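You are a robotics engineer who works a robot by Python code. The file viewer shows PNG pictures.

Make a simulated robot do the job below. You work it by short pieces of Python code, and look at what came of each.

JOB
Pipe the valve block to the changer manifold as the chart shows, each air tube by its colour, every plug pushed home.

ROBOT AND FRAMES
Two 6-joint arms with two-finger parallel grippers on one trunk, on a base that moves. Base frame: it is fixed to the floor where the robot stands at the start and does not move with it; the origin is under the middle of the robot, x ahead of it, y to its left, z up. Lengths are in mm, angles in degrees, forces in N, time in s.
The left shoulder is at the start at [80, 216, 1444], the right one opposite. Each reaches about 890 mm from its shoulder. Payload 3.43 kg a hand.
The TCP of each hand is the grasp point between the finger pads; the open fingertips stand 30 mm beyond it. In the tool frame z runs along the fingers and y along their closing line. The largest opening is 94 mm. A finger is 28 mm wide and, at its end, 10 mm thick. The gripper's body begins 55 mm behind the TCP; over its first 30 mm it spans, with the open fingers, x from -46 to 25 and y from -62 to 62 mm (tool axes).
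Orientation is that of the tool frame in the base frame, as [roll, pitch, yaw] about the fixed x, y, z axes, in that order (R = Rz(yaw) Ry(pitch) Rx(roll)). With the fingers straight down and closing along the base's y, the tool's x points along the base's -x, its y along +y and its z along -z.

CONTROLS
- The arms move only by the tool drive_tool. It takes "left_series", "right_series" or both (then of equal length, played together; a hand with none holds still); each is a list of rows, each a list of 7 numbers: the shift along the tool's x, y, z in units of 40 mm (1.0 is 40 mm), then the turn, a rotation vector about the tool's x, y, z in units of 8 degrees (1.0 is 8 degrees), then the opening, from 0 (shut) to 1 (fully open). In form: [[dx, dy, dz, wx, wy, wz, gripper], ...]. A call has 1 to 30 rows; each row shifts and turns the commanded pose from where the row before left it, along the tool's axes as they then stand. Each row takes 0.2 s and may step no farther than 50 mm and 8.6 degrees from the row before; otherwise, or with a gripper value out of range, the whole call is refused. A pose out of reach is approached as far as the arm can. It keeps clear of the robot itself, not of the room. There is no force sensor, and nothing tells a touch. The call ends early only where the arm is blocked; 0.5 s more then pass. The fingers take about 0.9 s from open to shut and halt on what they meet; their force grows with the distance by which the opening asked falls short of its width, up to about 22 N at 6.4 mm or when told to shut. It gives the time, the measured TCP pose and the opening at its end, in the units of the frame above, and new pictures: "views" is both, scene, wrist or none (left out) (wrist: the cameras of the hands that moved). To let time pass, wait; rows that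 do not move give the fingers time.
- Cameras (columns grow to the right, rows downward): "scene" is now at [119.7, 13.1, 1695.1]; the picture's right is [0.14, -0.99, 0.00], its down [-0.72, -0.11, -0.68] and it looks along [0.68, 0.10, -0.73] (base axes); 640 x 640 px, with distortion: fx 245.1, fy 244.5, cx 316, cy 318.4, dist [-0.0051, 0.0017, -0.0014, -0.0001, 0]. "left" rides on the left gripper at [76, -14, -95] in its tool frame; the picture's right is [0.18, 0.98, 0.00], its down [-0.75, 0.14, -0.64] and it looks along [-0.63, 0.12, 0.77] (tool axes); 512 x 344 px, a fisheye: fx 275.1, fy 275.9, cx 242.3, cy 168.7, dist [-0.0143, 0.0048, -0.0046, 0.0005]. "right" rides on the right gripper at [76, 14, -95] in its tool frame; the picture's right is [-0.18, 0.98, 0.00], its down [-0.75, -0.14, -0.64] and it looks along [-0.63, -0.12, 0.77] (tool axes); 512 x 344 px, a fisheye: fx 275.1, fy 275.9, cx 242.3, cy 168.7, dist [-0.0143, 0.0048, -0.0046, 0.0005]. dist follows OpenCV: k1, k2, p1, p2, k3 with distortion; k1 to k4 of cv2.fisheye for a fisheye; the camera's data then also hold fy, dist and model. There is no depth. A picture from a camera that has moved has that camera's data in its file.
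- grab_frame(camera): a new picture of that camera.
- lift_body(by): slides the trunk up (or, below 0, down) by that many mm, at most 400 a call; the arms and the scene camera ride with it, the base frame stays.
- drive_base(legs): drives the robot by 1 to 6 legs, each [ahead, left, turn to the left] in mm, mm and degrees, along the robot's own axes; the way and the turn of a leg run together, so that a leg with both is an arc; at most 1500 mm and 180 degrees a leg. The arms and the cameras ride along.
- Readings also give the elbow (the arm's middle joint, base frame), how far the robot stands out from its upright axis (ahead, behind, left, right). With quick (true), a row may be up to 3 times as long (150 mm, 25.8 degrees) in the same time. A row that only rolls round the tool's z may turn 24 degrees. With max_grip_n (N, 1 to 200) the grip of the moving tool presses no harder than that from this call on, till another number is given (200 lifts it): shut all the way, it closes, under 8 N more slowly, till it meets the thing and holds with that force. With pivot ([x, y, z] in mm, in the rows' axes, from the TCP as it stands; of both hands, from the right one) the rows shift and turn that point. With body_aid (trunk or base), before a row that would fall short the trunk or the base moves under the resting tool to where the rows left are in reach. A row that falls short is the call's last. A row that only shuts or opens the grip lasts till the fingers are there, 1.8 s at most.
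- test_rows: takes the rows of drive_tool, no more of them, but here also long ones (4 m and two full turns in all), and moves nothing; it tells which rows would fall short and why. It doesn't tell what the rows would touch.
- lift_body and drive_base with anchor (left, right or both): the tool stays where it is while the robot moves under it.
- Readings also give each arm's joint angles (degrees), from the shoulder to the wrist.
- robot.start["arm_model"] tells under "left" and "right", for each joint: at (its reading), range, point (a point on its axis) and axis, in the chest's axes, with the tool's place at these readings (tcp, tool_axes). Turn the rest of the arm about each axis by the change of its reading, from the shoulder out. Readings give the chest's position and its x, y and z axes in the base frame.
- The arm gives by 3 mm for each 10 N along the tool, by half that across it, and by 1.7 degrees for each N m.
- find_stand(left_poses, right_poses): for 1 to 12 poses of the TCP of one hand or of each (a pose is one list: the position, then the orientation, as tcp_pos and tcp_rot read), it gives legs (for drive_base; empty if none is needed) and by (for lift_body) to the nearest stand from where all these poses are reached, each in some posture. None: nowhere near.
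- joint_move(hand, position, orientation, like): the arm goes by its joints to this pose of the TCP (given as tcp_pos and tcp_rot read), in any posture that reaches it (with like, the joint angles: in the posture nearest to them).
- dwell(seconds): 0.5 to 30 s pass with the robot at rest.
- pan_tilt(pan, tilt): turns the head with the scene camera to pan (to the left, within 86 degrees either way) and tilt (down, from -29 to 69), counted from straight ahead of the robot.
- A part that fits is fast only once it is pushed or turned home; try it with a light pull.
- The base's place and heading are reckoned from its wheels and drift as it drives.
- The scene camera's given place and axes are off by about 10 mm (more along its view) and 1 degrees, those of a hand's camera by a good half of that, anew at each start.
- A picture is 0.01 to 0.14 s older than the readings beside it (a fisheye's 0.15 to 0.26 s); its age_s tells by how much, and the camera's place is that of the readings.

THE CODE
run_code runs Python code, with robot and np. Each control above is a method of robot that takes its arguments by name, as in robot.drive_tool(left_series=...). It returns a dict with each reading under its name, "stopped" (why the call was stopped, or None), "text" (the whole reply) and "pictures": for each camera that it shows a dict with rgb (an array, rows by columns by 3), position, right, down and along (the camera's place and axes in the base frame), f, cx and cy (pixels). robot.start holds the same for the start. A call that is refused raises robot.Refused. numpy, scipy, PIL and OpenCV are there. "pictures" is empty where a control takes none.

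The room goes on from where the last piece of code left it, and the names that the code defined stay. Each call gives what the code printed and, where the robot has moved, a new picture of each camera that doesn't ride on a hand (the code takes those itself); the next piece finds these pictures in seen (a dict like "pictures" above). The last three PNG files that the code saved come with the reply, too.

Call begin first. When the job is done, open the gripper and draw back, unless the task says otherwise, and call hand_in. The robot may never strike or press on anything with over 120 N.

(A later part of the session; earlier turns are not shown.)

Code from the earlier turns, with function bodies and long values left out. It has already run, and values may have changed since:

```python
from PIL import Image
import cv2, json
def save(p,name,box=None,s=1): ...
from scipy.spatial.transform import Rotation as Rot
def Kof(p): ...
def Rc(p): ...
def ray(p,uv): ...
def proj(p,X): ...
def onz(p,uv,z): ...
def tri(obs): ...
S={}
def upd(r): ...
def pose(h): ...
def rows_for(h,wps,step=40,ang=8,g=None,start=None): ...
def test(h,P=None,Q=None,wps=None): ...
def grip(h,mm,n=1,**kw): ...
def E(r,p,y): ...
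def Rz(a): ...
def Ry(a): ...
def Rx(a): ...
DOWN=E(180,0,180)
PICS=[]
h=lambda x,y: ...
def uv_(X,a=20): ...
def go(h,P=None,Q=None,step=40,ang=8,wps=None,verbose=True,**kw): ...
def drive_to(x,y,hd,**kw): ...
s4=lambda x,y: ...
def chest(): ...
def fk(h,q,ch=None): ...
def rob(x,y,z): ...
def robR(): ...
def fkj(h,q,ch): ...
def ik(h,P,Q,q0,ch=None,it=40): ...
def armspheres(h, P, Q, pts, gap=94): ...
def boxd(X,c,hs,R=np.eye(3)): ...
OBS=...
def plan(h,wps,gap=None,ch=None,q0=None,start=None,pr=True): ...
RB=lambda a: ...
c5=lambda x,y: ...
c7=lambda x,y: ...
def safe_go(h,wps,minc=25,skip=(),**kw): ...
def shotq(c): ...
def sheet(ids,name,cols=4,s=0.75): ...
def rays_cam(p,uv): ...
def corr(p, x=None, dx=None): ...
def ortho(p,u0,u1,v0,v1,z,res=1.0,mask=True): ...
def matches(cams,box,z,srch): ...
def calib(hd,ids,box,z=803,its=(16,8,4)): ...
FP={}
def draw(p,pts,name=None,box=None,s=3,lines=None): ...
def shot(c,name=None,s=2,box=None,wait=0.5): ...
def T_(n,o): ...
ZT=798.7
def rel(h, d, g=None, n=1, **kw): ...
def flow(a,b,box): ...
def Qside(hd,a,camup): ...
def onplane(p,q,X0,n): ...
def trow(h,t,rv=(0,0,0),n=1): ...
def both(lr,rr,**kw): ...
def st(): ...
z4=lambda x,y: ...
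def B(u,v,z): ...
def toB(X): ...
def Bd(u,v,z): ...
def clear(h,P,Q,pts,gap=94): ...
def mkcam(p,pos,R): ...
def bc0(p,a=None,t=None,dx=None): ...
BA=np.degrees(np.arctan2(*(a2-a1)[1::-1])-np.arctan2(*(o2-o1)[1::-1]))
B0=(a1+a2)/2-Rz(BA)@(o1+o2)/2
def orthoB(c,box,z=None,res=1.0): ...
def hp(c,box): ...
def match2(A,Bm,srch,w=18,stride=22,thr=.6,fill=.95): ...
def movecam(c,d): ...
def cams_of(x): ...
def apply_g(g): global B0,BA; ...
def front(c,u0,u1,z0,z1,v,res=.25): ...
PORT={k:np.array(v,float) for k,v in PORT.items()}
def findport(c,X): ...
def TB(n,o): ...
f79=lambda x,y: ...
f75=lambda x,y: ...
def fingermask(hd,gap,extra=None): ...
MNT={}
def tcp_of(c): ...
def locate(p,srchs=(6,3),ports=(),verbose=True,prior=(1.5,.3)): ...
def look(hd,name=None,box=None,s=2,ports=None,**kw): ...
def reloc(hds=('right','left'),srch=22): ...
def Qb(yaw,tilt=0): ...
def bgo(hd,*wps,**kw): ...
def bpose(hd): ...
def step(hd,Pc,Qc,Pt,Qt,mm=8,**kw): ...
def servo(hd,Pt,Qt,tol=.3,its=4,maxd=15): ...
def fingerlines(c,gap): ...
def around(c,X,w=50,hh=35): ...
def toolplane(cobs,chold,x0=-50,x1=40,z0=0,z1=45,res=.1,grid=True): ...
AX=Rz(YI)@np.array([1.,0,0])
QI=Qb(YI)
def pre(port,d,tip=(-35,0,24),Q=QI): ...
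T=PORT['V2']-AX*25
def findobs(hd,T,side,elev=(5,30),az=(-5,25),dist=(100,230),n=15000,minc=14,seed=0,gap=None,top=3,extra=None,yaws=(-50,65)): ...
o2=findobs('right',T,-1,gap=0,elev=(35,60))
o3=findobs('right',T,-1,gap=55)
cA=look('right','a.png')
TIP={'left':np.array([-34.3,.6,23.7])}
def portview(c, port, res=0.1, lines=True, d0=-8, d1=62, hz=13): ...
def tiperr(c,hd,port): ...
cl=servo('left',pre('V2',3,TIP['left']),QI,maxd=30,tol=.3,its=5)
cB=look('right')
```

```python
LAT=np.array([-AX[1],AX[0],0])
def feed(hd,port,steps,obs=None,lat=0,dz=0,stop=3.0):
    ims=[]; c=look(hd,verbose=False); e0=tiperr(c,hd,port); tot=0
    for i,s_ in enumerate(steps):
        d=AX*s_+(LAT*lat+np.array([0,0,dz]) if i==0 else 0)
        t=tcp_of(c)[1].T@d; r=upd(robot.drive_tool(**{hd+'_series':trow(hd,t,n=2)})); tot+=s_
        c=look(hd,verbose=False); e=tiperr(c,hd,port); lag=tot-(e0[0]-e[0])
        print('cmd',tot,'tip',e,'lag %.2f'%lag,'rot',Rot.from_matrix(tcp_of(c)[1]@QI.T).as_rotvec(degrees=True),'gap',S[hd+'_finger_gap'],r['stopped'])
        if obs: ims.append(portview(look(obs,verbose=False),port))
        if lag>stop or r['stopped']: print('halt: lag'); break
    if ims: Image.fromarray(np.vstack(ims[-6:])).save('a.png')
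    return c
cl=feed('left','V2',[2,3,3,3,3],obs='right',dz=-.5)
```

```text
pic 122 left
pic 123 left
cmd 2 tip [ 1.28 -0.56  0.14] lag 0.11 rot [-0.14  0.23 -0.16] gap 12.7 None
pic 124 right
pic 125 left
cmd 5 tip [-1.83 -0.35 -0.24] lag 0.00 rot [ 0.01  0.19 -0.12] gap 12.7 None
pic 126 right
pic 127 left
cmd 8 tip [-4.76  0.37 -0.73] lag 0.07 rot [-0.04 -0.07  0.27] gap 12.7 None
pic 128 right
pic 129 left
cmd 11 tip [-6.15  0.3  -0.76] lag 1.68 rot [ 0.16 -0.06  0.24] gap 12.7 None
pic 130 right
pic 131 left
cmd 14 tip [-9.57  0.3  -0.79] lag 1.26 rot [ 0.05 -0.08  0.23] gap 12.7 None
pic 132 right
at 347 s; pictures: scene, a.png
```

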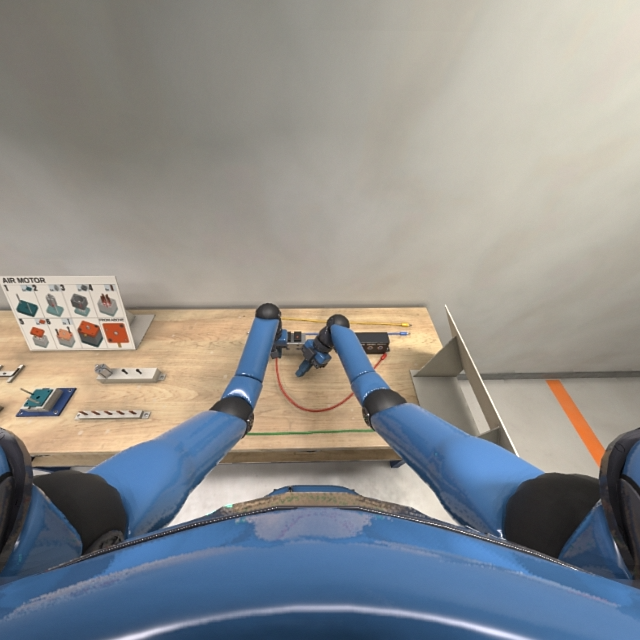

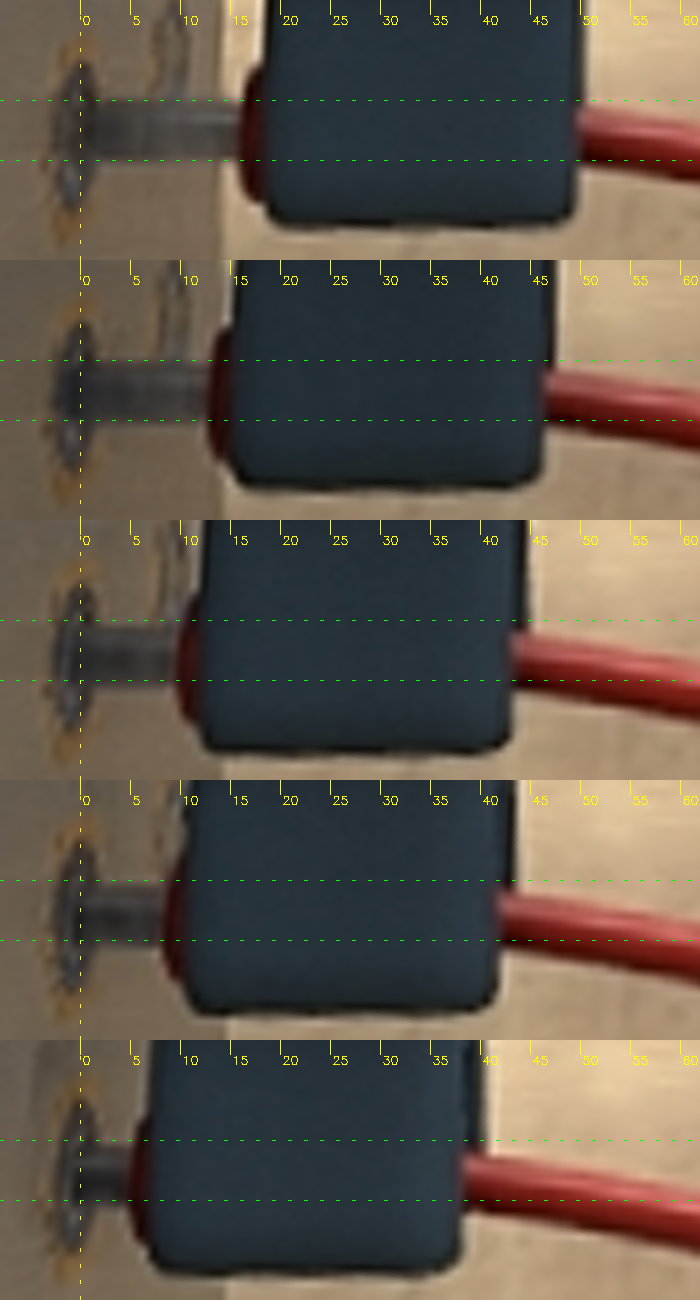

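```python
cl=feed('left','V2',[2,2,2,1.5,1.5],obs='right',dz=.3,stop=2.6)
```

```text
pic 133 left
pic 134 left
cmd 2 tip [-10.33   0.36  -0.8 ] lag 1.25 rot [ 0.16 -0.07  0.22] gap 12.7 None
pic 135 right
pic 136 left
cmd 4 tip [-10.97   0.37  -0.73] lag 2.61 rot [ 0.32 -0.06  0.21] gap 12.7 None
pic 137 right
halt: lag
at 350 s; pictures: scene, a.png
```

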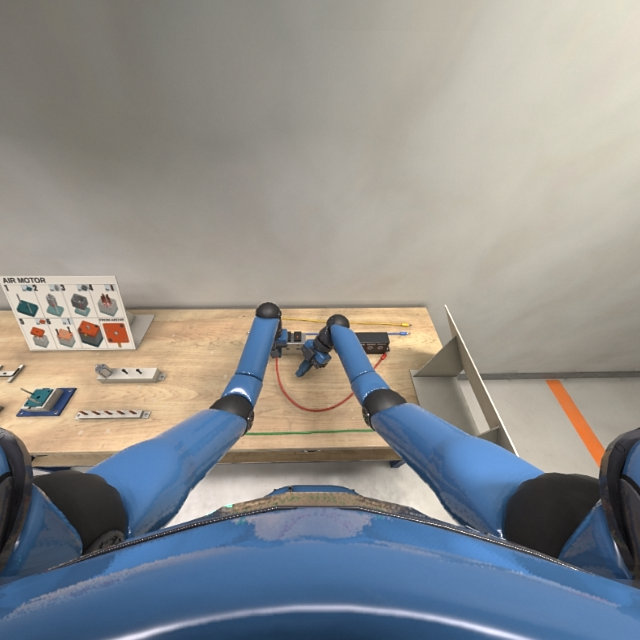

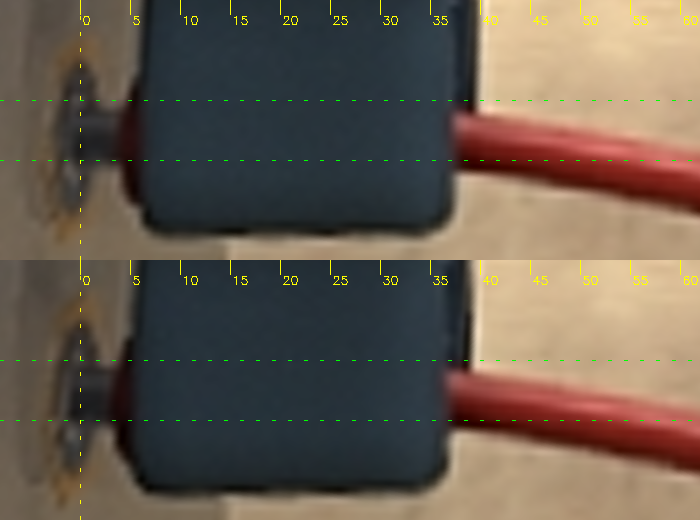

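```python
cl=feed('left','V2',[1,1.5,1.5],obs='right',dz=.6,lat=-.2,stop=3.0)
```

```text
pic 138 left
pic 139 left
cmd 1 tip [-11.42   0.38  -0.77] lag 0.63 rot [ 0.55 -0.07  0.2 ] gap 12.7 None
pic 140 right
pic 141 left
cmd 2.5 tip [-11.9    0.35  -0.76] lag 1.65 rot [ 0.68 -0.09  0.2 ] gap 12.7 None
pic 142 right
pic 143 left
cmd 4.0 tip [-12.51   0.35  -0.79] lag 2.54 rot [ 0.79 -0.1   0.2 ] gap 12.7 None
pic 144 right
at 356 s; pictures: scene, a.png
```

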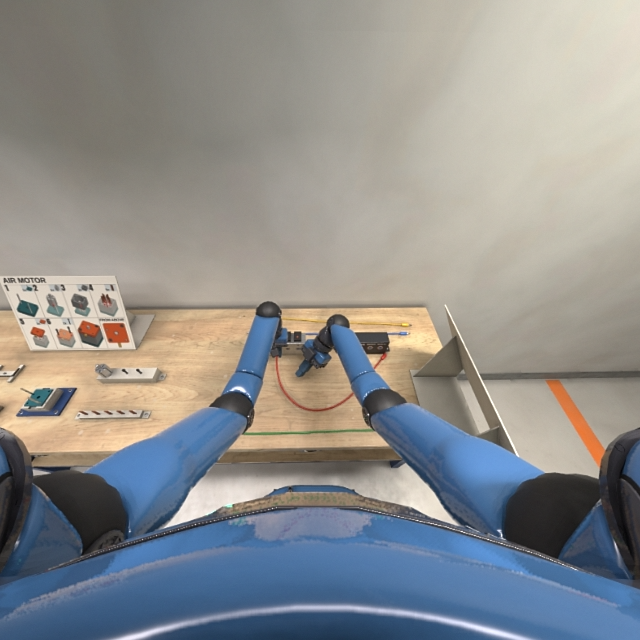

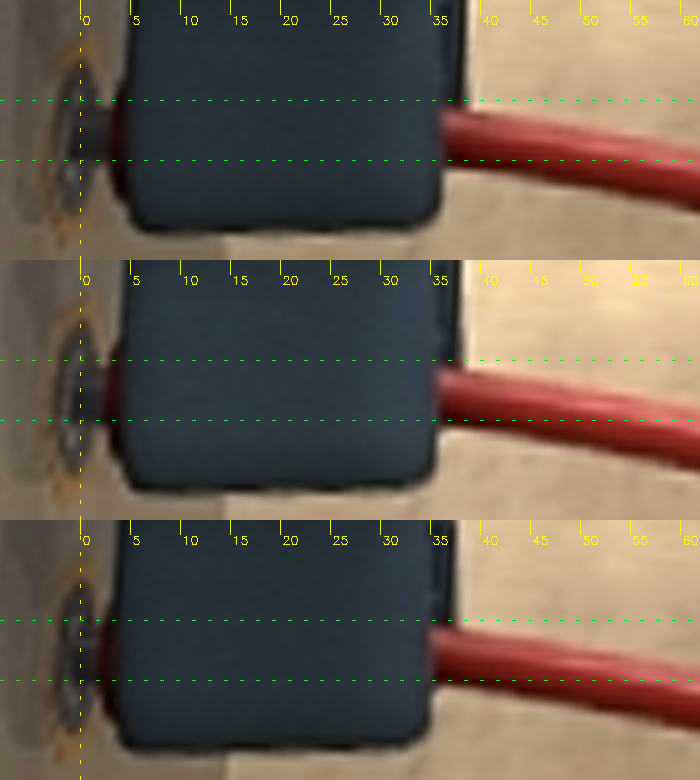

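```python
ids=[122,131,136,143]
ims=[np.array(Image.fromarray((np.clip((PICS[k]['rgb']/255.)**.6,0,1)*255).astype(np.uint8)).crop((220,95,270,185)).resize((350,630),Image.LANCZOS)) for k in ids]
Image.fromarray(np.hstack(ims)).save('a.png')
for k in ids: print(flow(PICS[122],PICS[k],(233,112,255,132)), toB(PICS[k]['tcp'][0]), tcp_of(PICS[k]['c'])[0])
```

```text
[ 0.01 -0.    1.  ] [1106.19 -172.04  874.5 ] [1104.86 -173.02  873.57]
[ 0.07 -0.05  0.99] [1106.72 -184.24  874.1 ] [1105.24 -185.82  872.35]
[ 0.05 -0.03  0.99] [1106.34 -185.17  874.3 ] [1105.35 -187.33  872.57]
[ 0.07 -0.11  0.99] [1105.97 -188.47  874.3 ] [1105.36 -189.07  872.79]
at 356 s; pictures: a.png
```

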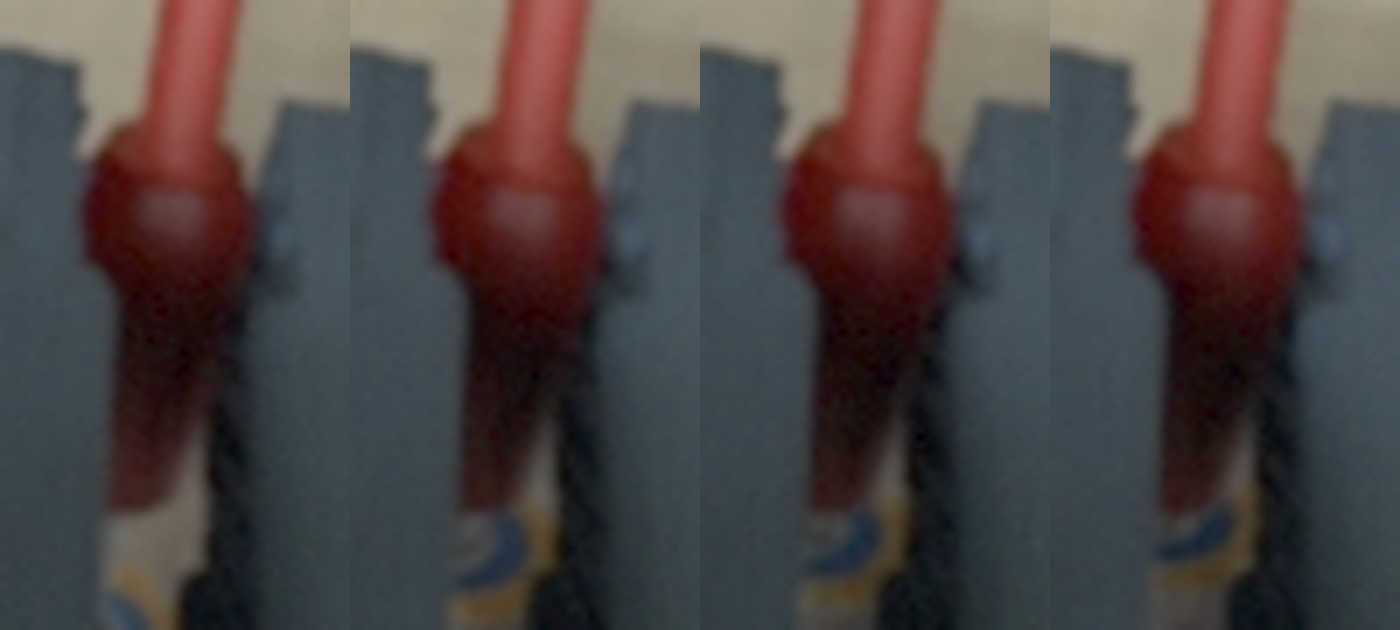

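```python
SLIPBOX={'left':(233,112,255,132),'right':(218,110,240,130)}
REF={'left':PICS[122]}
def feed(hd,port,steps,obs=None,lat=0,dz=0,stop=9.0,maxslip=1.2,home=-16.6):
    ims=[]; c=look(hd,verbose=False); e0=tiperr(c,hd,port); tot=0
    for i,s_ in enumerate(steps):
        d=AX*s_+(LAT*lat+np.array([0,0,dz]) if i==0 else 0)
        t=tcp_of(c)[1].T@d; r=upd(robot.drive_tool(**{hd+'_series':trow(hd,t,n=2)})); tot+=s_
        c=look(hd,verbose=False); e=tiperr(c,hd,port); lag=tot-(e0[0]-e[0]); sl=flow(REF[hd],c,SLIPBOX[hd])
        print('cmd',tot,'tip',e,'lag %.2f'%lag,'rot',Rot.from_matrix(tcp_of(c)[1]@QI.T).as_rotvec(degrees=True),'slip px',sl,r['stopped'])
        if obs: ims.append(portview(look(obs,verbose=False),port))
        if lag>stop or r['stopped'] or abs(sl[1])>maxslip or e[0]<home: print('halt'); break
    if ims: Image.fromarray(np.vstack(ims[-6:])).save('a.png')
    return c
_shot=shot
def shot(c,name=None,s=2,box=None,wait=0.5):
    if wait: upd(robot.dwell(seconds=wait))
    p=shotq(c); p['gap']=S.get(c+'_finger_gap')
    if name: save(p,name,box,s); print('pic',len(PICS)-1,c)
    return p
cl=feed('left','V2',[1.5,1.5,1.5,1.5],obs='right',stop=4.5)
```

```text
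cmd 1.5 tip [-16.07   0.37  -0.66] lag -2.06 rot [ 0.49 -0.05  0.17] slip px [ 0.03 -0.12  0.99] None
cmd 3.0 tip [-16.25   0.36  -0.63] lag -0.73 rot [ 0.5  -0.04  0.16] slip px [ 0.04 -0.15  0.99] None
cmd 4.5 tip [-16.37   0.4   -0.64] lag 0.64 rot [ 0.57 -0.03  0.14] slip px [ 0.05 -0.16  0.99] None
cmd 6.0 tip [-16.43   0.35  -0.73] lag 2.08 rot [ 0.77 -0.07  0.15] slip px [ 0.02 -0.19  0.99] None
at 362 s; pictures: scene, a.png
```

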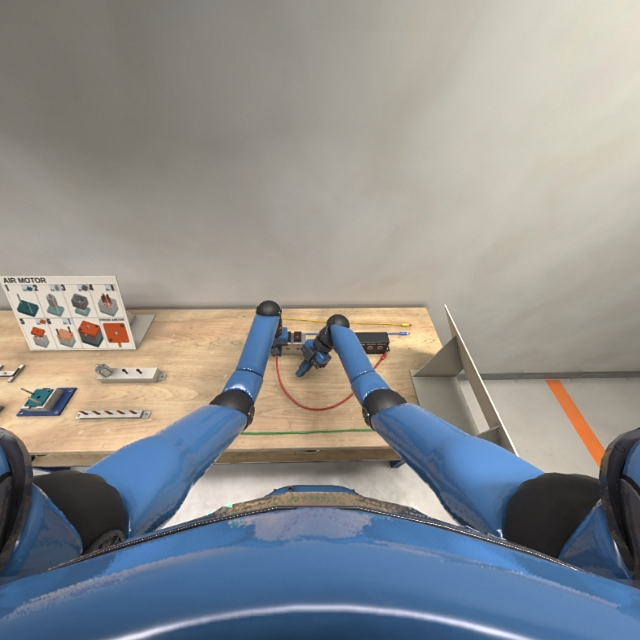

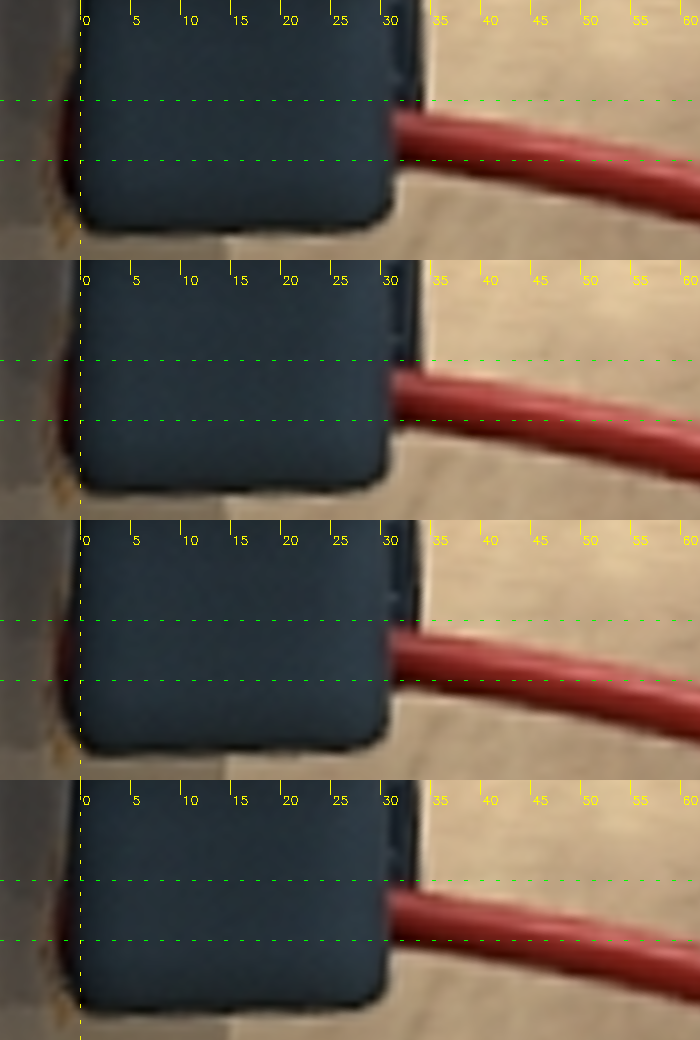

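```python
cl=feed('left','V2',[-4,-4.5,-3,2.5],home=-20)
grip('left',24)
cl=look('left',verbose=False); print(tiperr(cl,'left','V2'))
rel('left',Bd(0,0,45),n=4)
cB=look('right'); Image.fromarray(portview(cB,'V2')).save('a.png'); save(cB,'b.png',(0,90,200,220),5)
```

```text
cmd -4 tip [-16.41   0.35  -0.65] lag -3.99 rot [ 0.46 -0.03  0.15] slip px [ 0.03 -0.16  0.99] None
cmd -8.5 tip [-16.38   0.38  -0.55] lag -8.47 rot [0.05 0.   0.15] slip px [ 0.02 -0.11  0.99] None
cmd -11.5 tip [-16.4    0.32  -0.53] lag -11.48 rot [-0.34  0.01  0.18] slip px [ 0.04 -0.11  0.99] None
cmd -9.0 tip [-16.35   0.36  -0.5 ] lag -8.94 rot [-0.22  0.    0.18] slip px [ 0.03 -0.1   0.99] None
left gap 23.8 None
[-15.59  -0.73   1.21]
loc right 123 1 d [-0.97 -0.45 -0.07 -0.05 -0.1  -0.02] med px 0.15
at 371 s; pictures: scene, a.png, b.png
```

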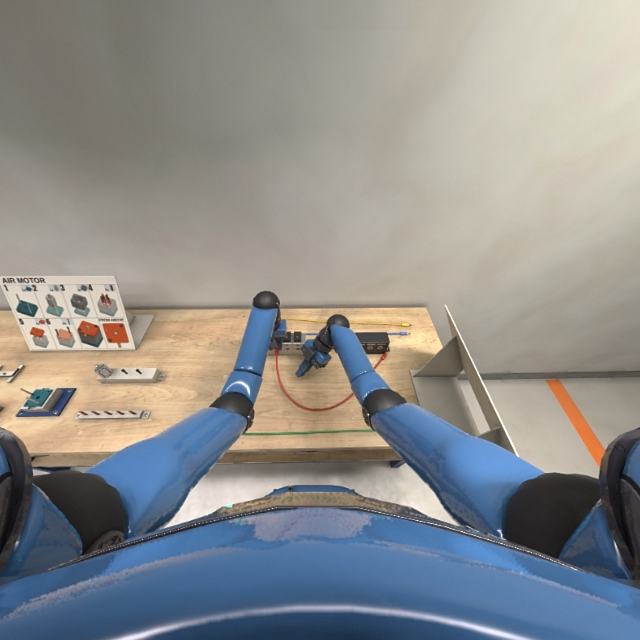

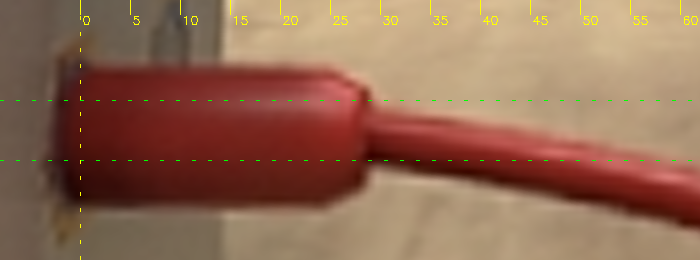

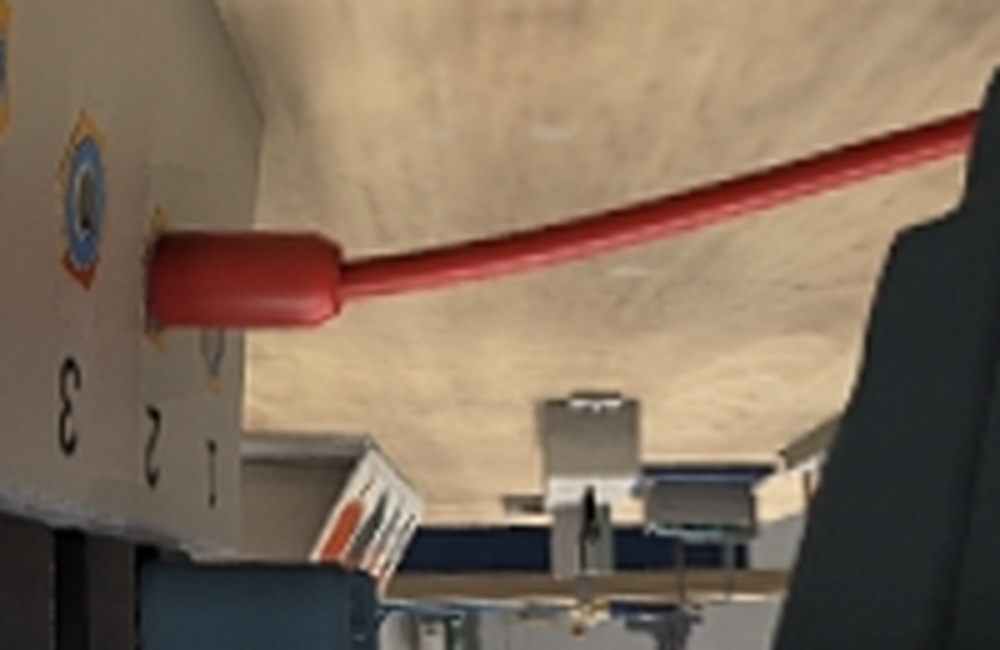

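```python
for k in PORT: PORT[k][2]=849.0
OBSR=(o3[1][0]-PORT['V2'],o3[1][1])
bgo('left',((1108,-170,950),QI),((1180,-80,950),Qb(-90,-10)),minc=3)
bgo('right',((950,-100,930),Qb(20,-35)),((860,-90,940),Qb(-60,-15)),((740,-100,920),Qb(-110,-10)),minc=12)
grip('right',60)
c=look('right','a.png'); s=shot('scene')
Image.fromarray(orthoB(c,(600,850,-260,-60),ZT+6.5,.25)[0]).save('b.png')
```

```text
left [1142.3  378.6  950.3] [180.   10.  112.2] 23.8 J [   0.4    6.5    0.   111.7    0.  -108.1   -0.5]
right [743.7 191.9 918.5] [179.7  10.   92.3] 0.0 J [  -0.9    8.4    0.   103.3   -3.4 -102.3   19.8]
right gap 60.1 None
pic 161 right
loc right 136 2 d [-1.4  -0.05 -1.22  0.01  0.    0.  ] med px 0.12
at 379 s; pictures: scene, a.png, b.png
```

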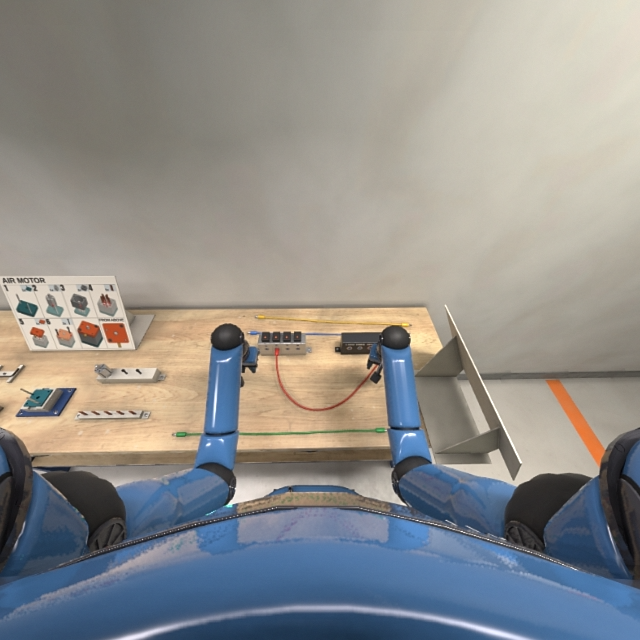

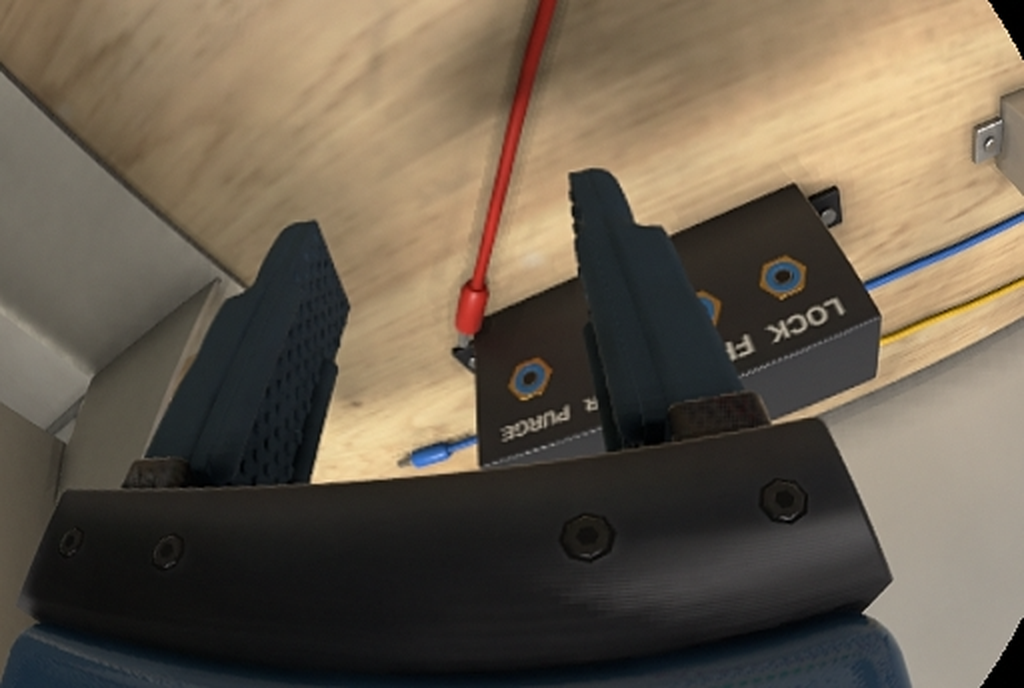

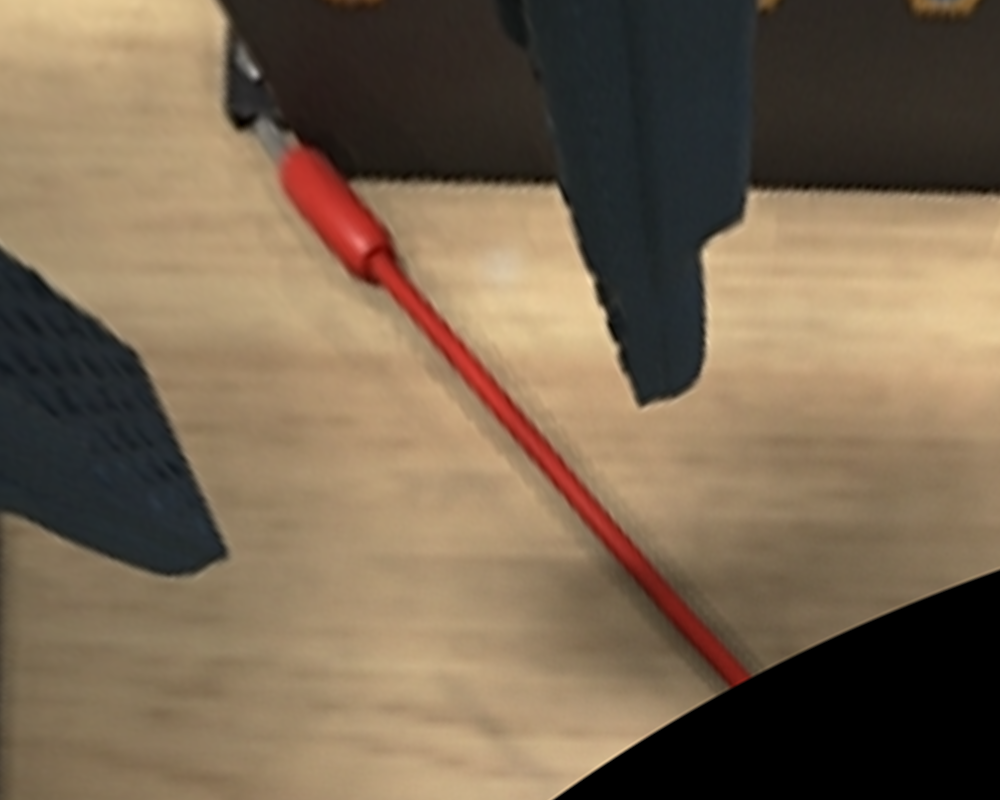

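```python
grip('right',28)
Pg=np.array([745,-137,829.5]);Qg=Qb(-131)
bgo('right',(Pg+[0,0,25],Qg),minc=8)
c=servo('right',Pg+[0,0,.5],Qg,maxd=40,tol=.8,its=2)
draw(c,[],'a.png',box=(150,40,350,220),s=4,lines=fingerlines(c,28))
grip('right',1.5)
bgo('right',(Pg+[0,0,8],Qg),(Pg+[18,72,8],Qb(-146)),(Pg+[18,72,1.5],Qb(-146)),minc=0,step=12)
grip('right',28)
bgo('right',(Pg+[18,72,70],Qb(-140,-5)),minc=0)
c=look('right','b.png')
Image.fromarray(orthoB(c,(600,850,-210,-10),ZT+6.5,.25)[0]).save('c.png')
```

```text
right gap 28.1 None
right [763.9 161.2 853.1] [-179.7    0.2   71.1] 28.1 J [ -0.1  18.4   0.   78.3  -0.4 -96.7  41.1]
  servo n 72 e [  2.03   1.07 -22.89] er [ 0.05 -0.24 -0.14]
  servo n 59 e [-0.02  0.16  0.08] er [-0.15  0.25 -0.17]
right gap 5.1 None
right [753.9 234.9 831.7] [-179.8   -0.1   56.2] 5.1 J [ -2.7   6.5   0.   90.4   0.  -97.   58.9]
right gap 28.3 None
right [751.4 236.7 898.4] [180.    5.1  62.1] 28.3 J [  -4.8    5.8    0.   103.4   -4.4 -106.2   53.5]
pic 165 right
loc right 127 3 d [-1.44  0.82 -0.18 -0.   -0.03 -0.02] med px 0.13
at 388 s; pictures: scene, a.png, b.png, c.png
```

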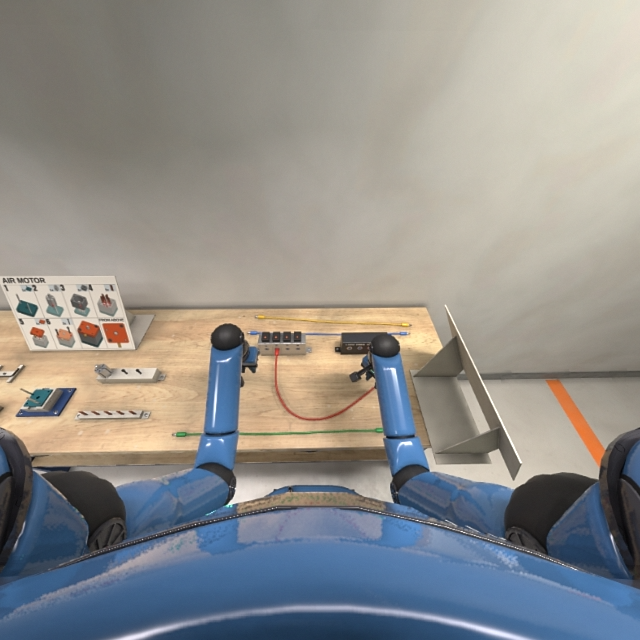

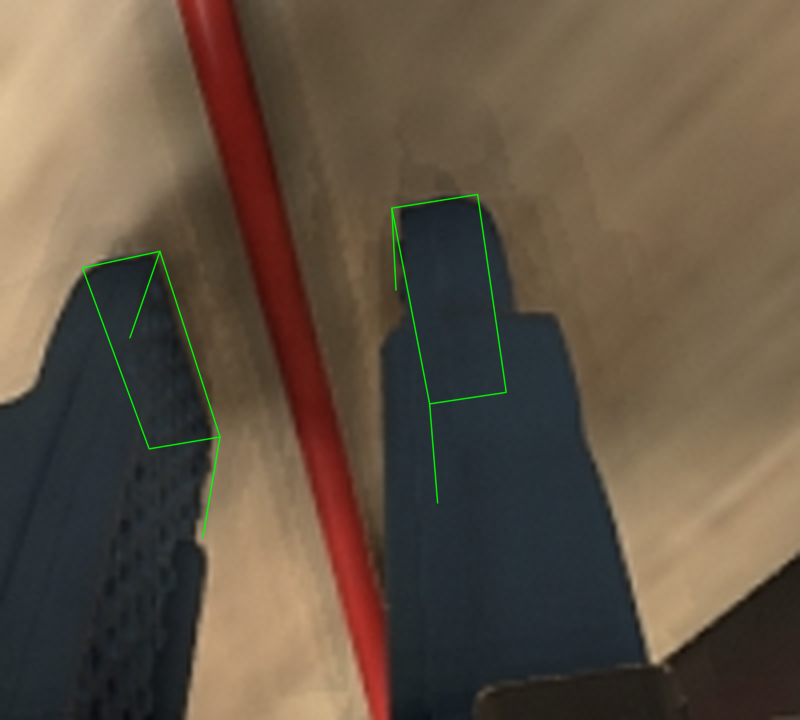

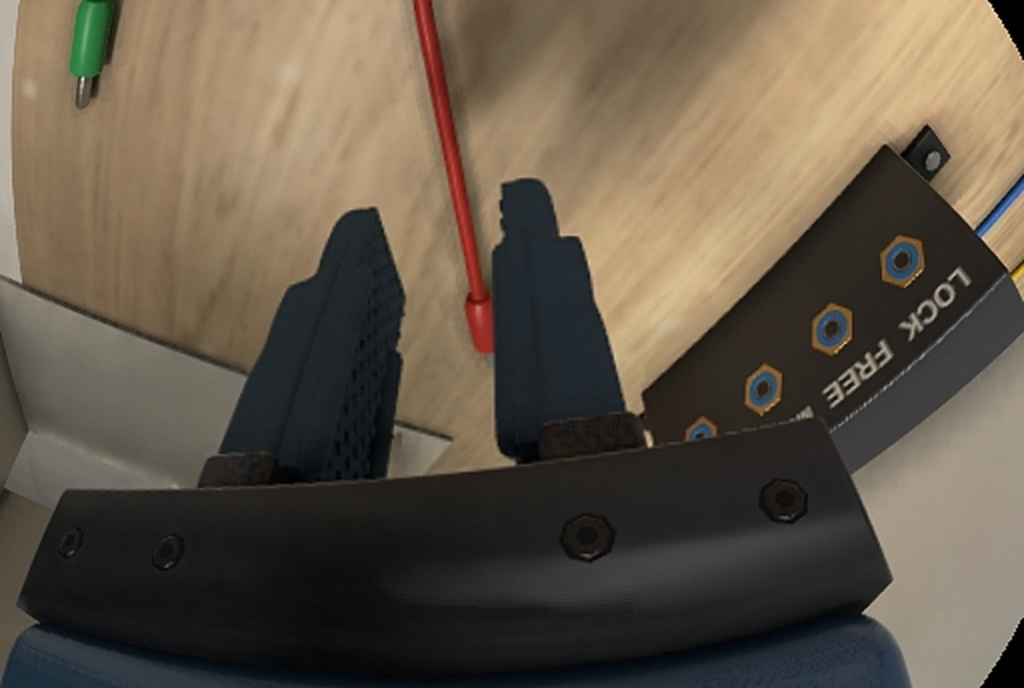

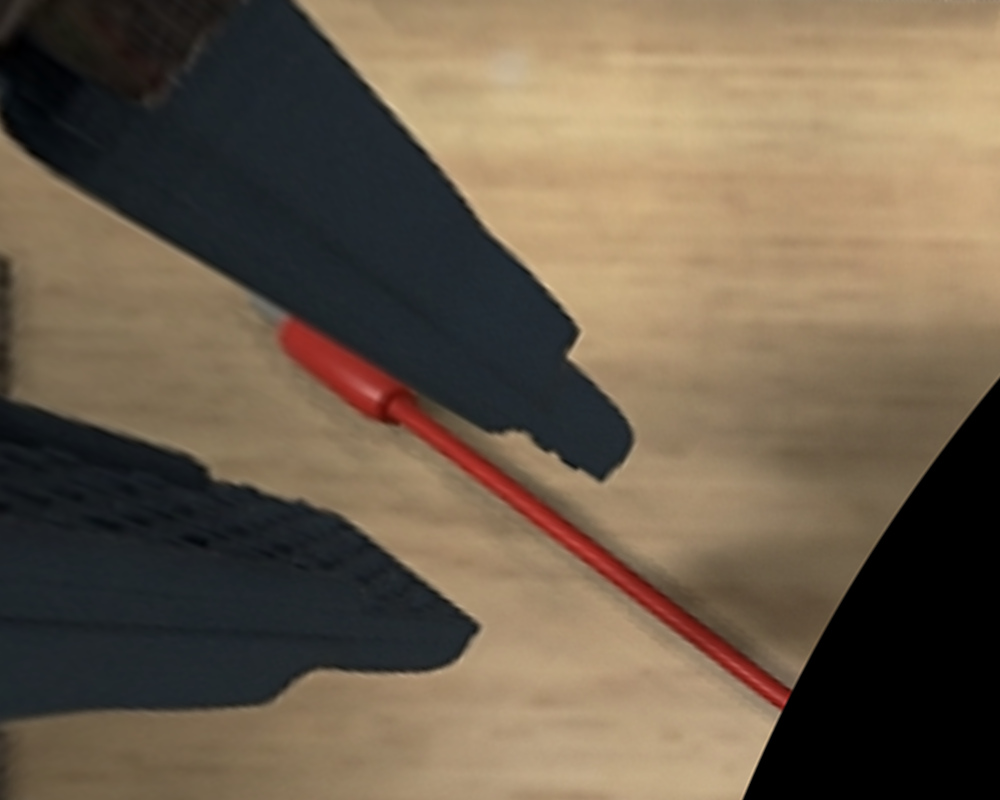

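```python
from scipy.optimize import minimize
def colmask(rgb,col):
    f=rgb.astype(np.float32); r_,g_,b_=f[...,0],f[...,1],f[...,2]; s_=r_+g_+b_+10
    if col=='red': x=(r_-g_)/s_; lo,hi=.10,.30
    if col=='green': x=(g_-r_)/s_; lo,hi=-.03,.20
    if col=='blue': x=(b_-r_)/s_; lo,hi=-.08,.28
    if col=='yellow': x=(g_-b_)/s_; lo,hi=.14,.33
    return np.clip((x-lo)/(hi-lo),0,1)
th=np.linspace(0,2*np.pi,24,endpoint=False)
def plugparts(C,a):
    a=a/np.linalg.norm(a); e1=np.cross(a,[0,0,1.]); e1/=np.linalg.norm(e1); e2=np.cross(a,e1)
    ring=lambda s_,r_: C+a*s_+r_*(np.cos(th)[:,None]*e1+np.sin(th)[:,None]*e2)
    return np.vstack([ring(0,6.6),ring(-25,6.6),ring(-29.5,4.3)]),np.vstack([ring(-29,2.6),ring(-45,2.6)]),np.vstack([ring(0,2.8),ring(15,2.8),ring(16,2)])
def fitplug(cs,col,u,v,yaw,name='a.png',z=None):
    z=ZT+6.6 if z is None else z; D=[]
    for c in cs:
        box=around(c,np.array([u,v,z])-Rz(yaw)[:,0]*12,55,55); s_=4
        im=cv2.resize(c['rgb'][box[1]:box[3],box[0]:box[2]],None,fx=s_,fy=s_,interpolation=cv2.INTER_CUBIC)
        ok=cv2.resize(c['mask'][box[1]:box[3],box[0]:box[2]].astype(np.uint8),None,fx=s_,fy=s_,interpolation=cv2.INTER_NEAREST)
        D.append((c,box,(colmask(im,col)-.5)*ok,im))
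    def hull(c,box,X): return cv2.convexHull(np.round(((proj(c,X)+.5-box[:2])*4-.5)*16).astype(np.int32))
    def cost(x):
        b_,t_,p_=plugparts(np.array([x[0],x[1],z]),Rz(x[2])[:,0]); tot=0
        for c,box,W,im in D:
            m=np.zeros(W.shape,np.uint8)
            for X in(b_,t_): cv2.fillConvexPoly(m,hull(c,box,X),255,cv2.LINE_AA,4)
            tot-=(m*W).sum()/255
        return tot
    best=min(([u+du,v+dv,yaw+dy] for du in range(-12,13,3) for dv in range(-12,13,3) for dy in(-8,0,8)),key=cost)
    for _ in range(2): best=minimize(cost,best,method='Nelder-Mead',options=dict(initial_simplex=np.array(best)+np.vstack([np.zeros(3),np.diag([1.5,1.5,3])]),xatol=.02,fatol=.1)).x
    ims=[]
    for c,box,W,im in D:
        im=im.copy()
        for X in plugparts(np.array([best[0],best[1],z]),Rz(best[2])[:,0]): cv2.polylines(im,[hull(c,box,X)],True,(255,255,255),1,cv2.LINE_AA,4)
        ims.append(im)
    if name: save(np.hstack(ims),name,s=1.5)
    print('plug',col,best); return best
grip('right',60)
bgo('right',((695,-108,870),Qb(-135)),minc=8); c1=look('right')
bgo('right',((720,-80,880),Qb(-95,-5)),minc=8); c2=look('right')
pl=fitplug([c1,c2],'red',675,-126,-143)
```

```text
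right gap 60.1 None
right [705.9 168.8 868.6] [179.6   0.   67.2] 60.1 J [   6.6   13.7    0.    87.6    0.3 -101.1   38.6]
loc right 72 2 d [-1.52  0.56 -0.65  0.04 -0.08 -0.03] med px 0.19
right [719.7 206.9 879.9] [179.7   5.  107.3] 60.1 J [   3.4    6.4    0.    99.1    0.2 -100.6    1.6]
loc right 146 0 d [-0.44 -0.24 -1.32  0.01  0.02 -0.01] med px 0.13
plug red [ 677.33 -125.55 -142.41]
at 392 s; pictures: scene, a.png
```

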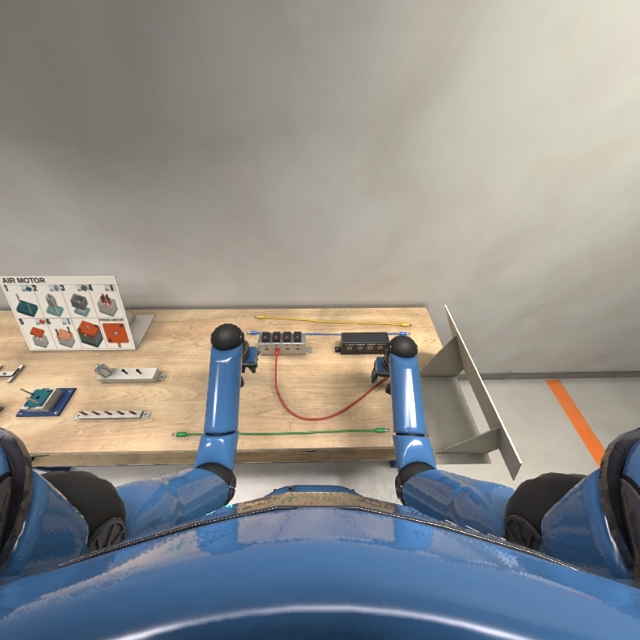

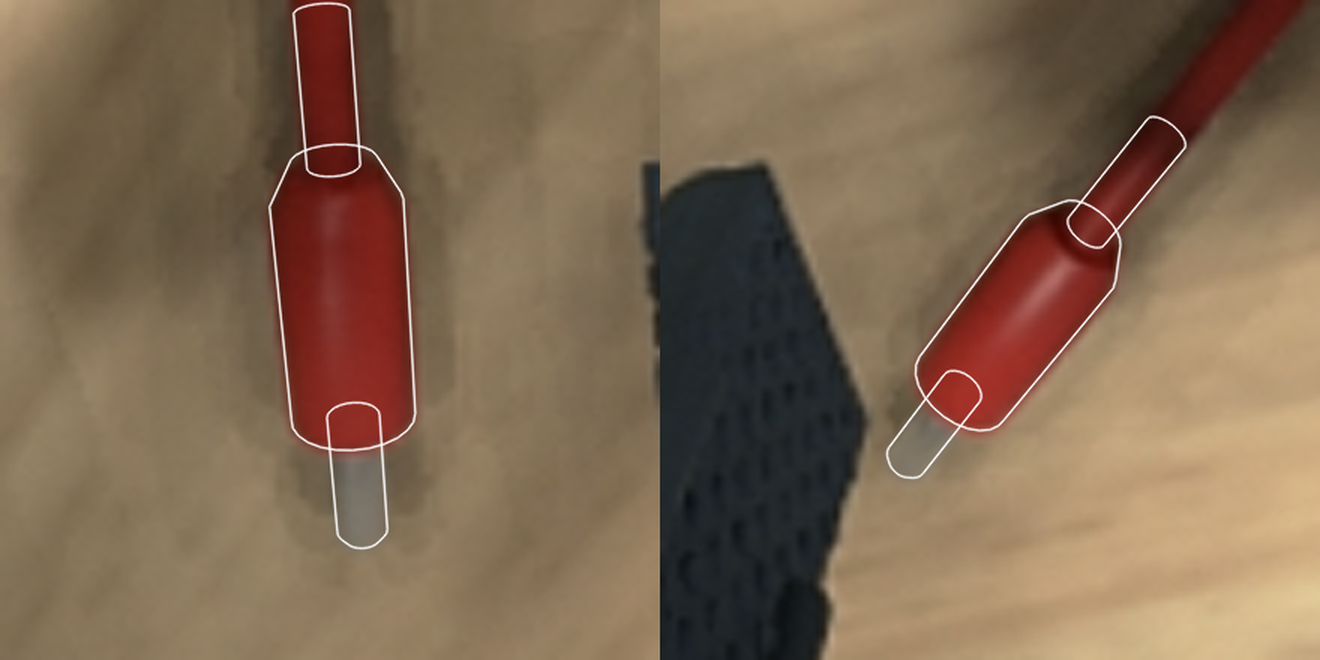

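```python
def servo(hd,Pt,Qt,tol=.4,its=4,maxd=15,pt=None):
    pt=np.zeros(3) if pt is None else pt
    for i in range(its+1):
        c=look(hd,verbose=False); Pc,Qc=tcp_of(c); e=(np.array(Pt)+Qt@pt)-(Pc+Qc@pt); er=Rot.from_matrix(Qt@Qc.T).as_rotvec(degrees=True)
        print('  servo n',c['n'],'e',e,'er',er)
        if c['n']<15 or np.linalg.norm(e)>maxd: print('  servo gave up'); break
        if (np.abs(e).max()<tol and np.abs(er).max()<.6) or i==its: break
        er=np.where(np.abs(er)>.4,er*.7,0); e=np.where(np.abs(e)>1.5,e,np.where(np.abs(e)>tol*.6,e*.6,0))
        Qn=Rot.from_rotvec(er,degrees=True).as_matrix()@Qc
        step(hd,Pc,Qc,Pc+Qc@pt+e-Qn@pt,Qn)
    return c
def pick(hd,pl,back=18.5,minc=5,lift=25):
    Qg=Qb(pl[2]); Pg=np.array([pl[0],pl[1],829.6])-Rz(pl[2])[:,0]*back
    grip(hd,28)
    if not bgo(hd,(Pg+[0,0,22],Qg),minc=minc): return None
    c=servo(hd,Pg+[0,0,20],Qg,maxd=12,tol=1.2,its=1)
    c=servo(hd,Pg,Qg,maxd=30,tol=.6,its=3)
    if np.linalg.norm(tcp_of(c)[0]-Pg)>1.8: print('not there'); return None
    grip(hd,0); c=look(hd,verbose=False); print('gripped at',tcp_of(c)[0]-Pg)
    if lift: rel(hd,Bd(0,0,lift),n=4)
    return c
c=pick('right',pl)
TIP['right']=np.array([-34.3,0,24.])
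if c is not None:
    bgo('right',((715,-120,873),Qb(-115)),(pre('PURGE',20,TIP['right']),QI),minc=5,step=15,ang=5)
    cr=servo('right',pre('PURGE',20,TIP['right']),QI,tol=.8,its=2)
    save(cr,'a.png',s=2)
    T=PORT['PURGE']-AX*15
    o1=findobs('left',T,1,gap=0,dist=(150,250),n=25000); o2=findobs('left',T,1,gap=0,elev=(35,60),dist=(150,250))
```

```text
right gap 28.1 None
right [703.5 163.8 852.2] [180.    0.1  59.7] 28.1 J [  6.8  14.8   0.   83.2   0.  -97.9  45.7]
  servo n 62 e [ 2.63  0.37 -1.61] er [-0.02  0.08  0.02]
  servo n 61 e [-0.14  0.41  0.24] er [-0.01  0.08 -0.05]
  servo n 60 e [ -0.1    0.48 -19.84] er [ 0.01  0.07 -0.04]
  servo n 49 e [ 0.03 -0.25 -0.38] er [ 0.07  0.14 -0.1 ]
right gap 12.6 None
gripped at [ 0.02 -0.07  0.  ]
right [735.3 122.3 873.1] [179.7  -0.4 113.4] 12.6 J [  4.8  23.5   0.   73.9   0.3 -97.8  -6. ]
  servo n 131 e [ 2.44 -0.19  1.41] er [-0.39  0.28 -0.04]
  servo n 134 e [-0.24  0.07  0.72] er [-0.42  0.27  0.01]
obs TCP [ 790.42 -173.84  908.83] ypr [-221.  -48.   25.] d,el,az [211.  16.  -1.] [298.  73.] [ -23.   45.    0.   27.   56.  -69. -117.] {'man': 28, 'other': 22}
obs TCP [ 797.54 -134.61  888.67] ypr [-214.  -46.    8.] d,el,az [213.  13.   7.] [374. 122.] [ -25.   47.    0.   23.   49.  -75. -112.] {'man': 39, 'other': 26}
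obs TCP [ 806.27 -139.68  898.25] ypr [-225.  -40.   12.] d,el,az [218.  19.   1.] [377. 107.] [ -25.   46.    0.   29.   42.  -80. -115.] {'man': 44, 'other': 24}
obs TCP [ 826.49 -276.05  936.34] ypr [-139.  -25.   11.] d,el,az [230.  37.   7.] [46. 79.] [-31.  47.   0.  40.  -3. -60. -15.] {'man': 20, 'other': 29}
obs TCP [ 800.24 -226.37  933.14] ypr [-134.  -23.  -14.] d,el,az [232.  38.  15.] [170.  77.] [-28.  48.   0.  38.  21. -69. -23.] {'man': 16, 'other': 23}
obs TCP [ 816.98 -259.03  938.56] ypr [-145.  -20.    6.] d,el,az [240.  40.   7.] [94. 94.] [-30.  51.   0.  34.   3. -65. -25.] {'man': 21, 'other': 23}
at 405 s; pictures: scene, a.png
```

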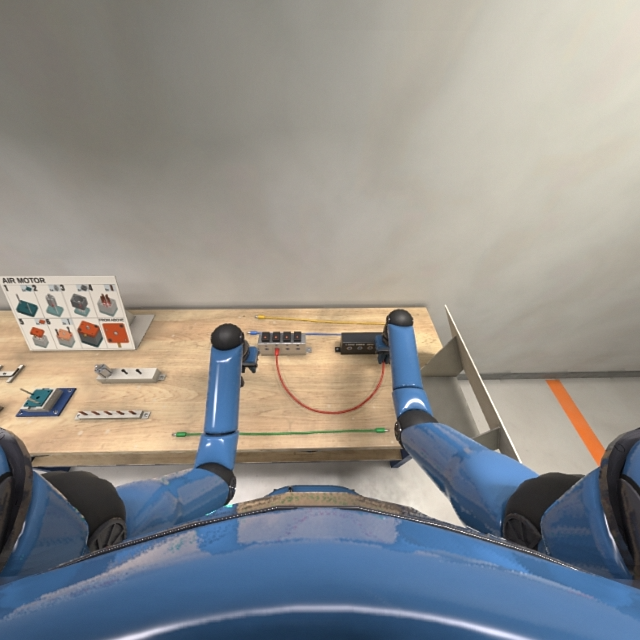

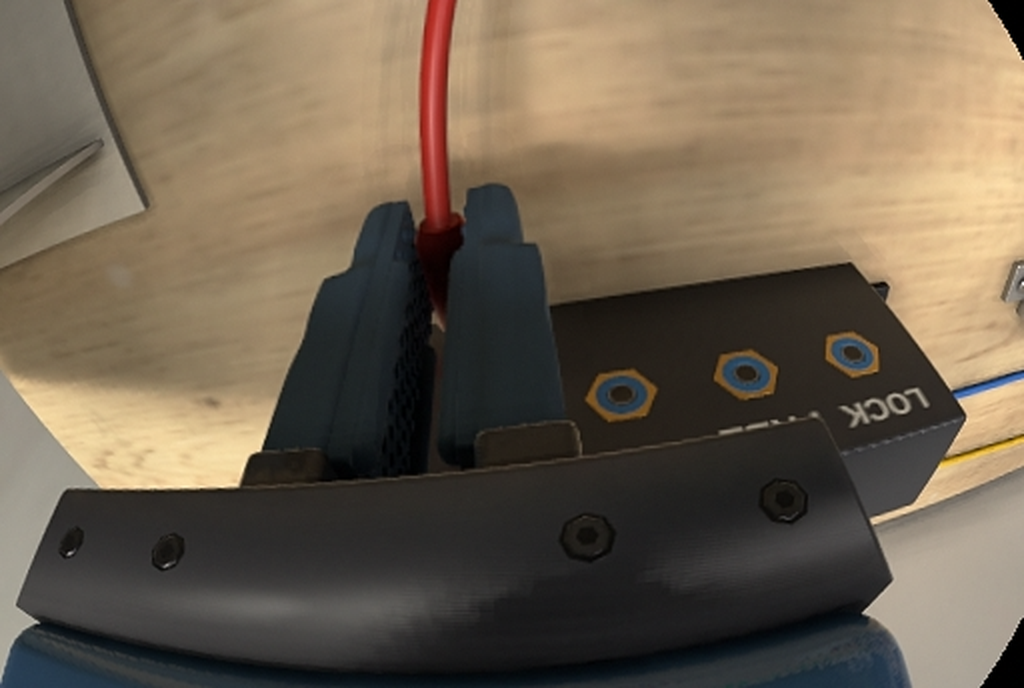

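```python
grip('left',0)
ok=bgo('left',((900,-130,980),Qb(-120,-20)),(o2[0][0]+[15,20,25],o2[0][1]),o2[0],minc=12)
cA=look('left','a.png')
ok=bgo('left',((860,-180,960),Qb(-150,-28)),((850,-140,930),Qb(-190,-38)),o1[1],minc=12)
cB=look('left','b.png')
cr=look('right'); print(tiperr(cr,'right','PURGE'))
Image.fromarray(np.vstack([toolplane(c,cr,x0=-70,x1=20,z0=10,z1=40) for c in(cA,cB)])).save('c.png')
for c in (cA,cB): d=c['position']-tcp_of(cr)[0]+[0,30,24]; print(np.degrees(np.arctan2(d[2],abs(d[0]))))
```

```text
left gap 0.0 None
left [892.6  63.4 937.5] [169.2  25.5  62.8] 0.0 J [-30.5  46.7   0.   40.8  -2.7 -60.1 -15.7]
pic 175 left
loc left 9 0 d [-1.08 -0.17  0.33  0.05  0.18  0.08] med px 0.15
left [809.8 184.7 888. ] [172.2  46.2 -11.9] 0.0 J [ -24.7   48.2    0.    20.9   48.9  -75.  -112.2]
pic 176 left
loc left 98 1 d [-1.47 -0.4  -0.13  0.15 -0.14  0.22] med px 0.12
loc right 103 2 d [-1.31 -1.23 -0.74  0.09 -0.05 -0.  ] med px 0.09
[20.14  0.2  -1.05]
36.893784249181394
13.187917380984638
at 415 s; pictures: scene, a.png, b.png, c.png
```

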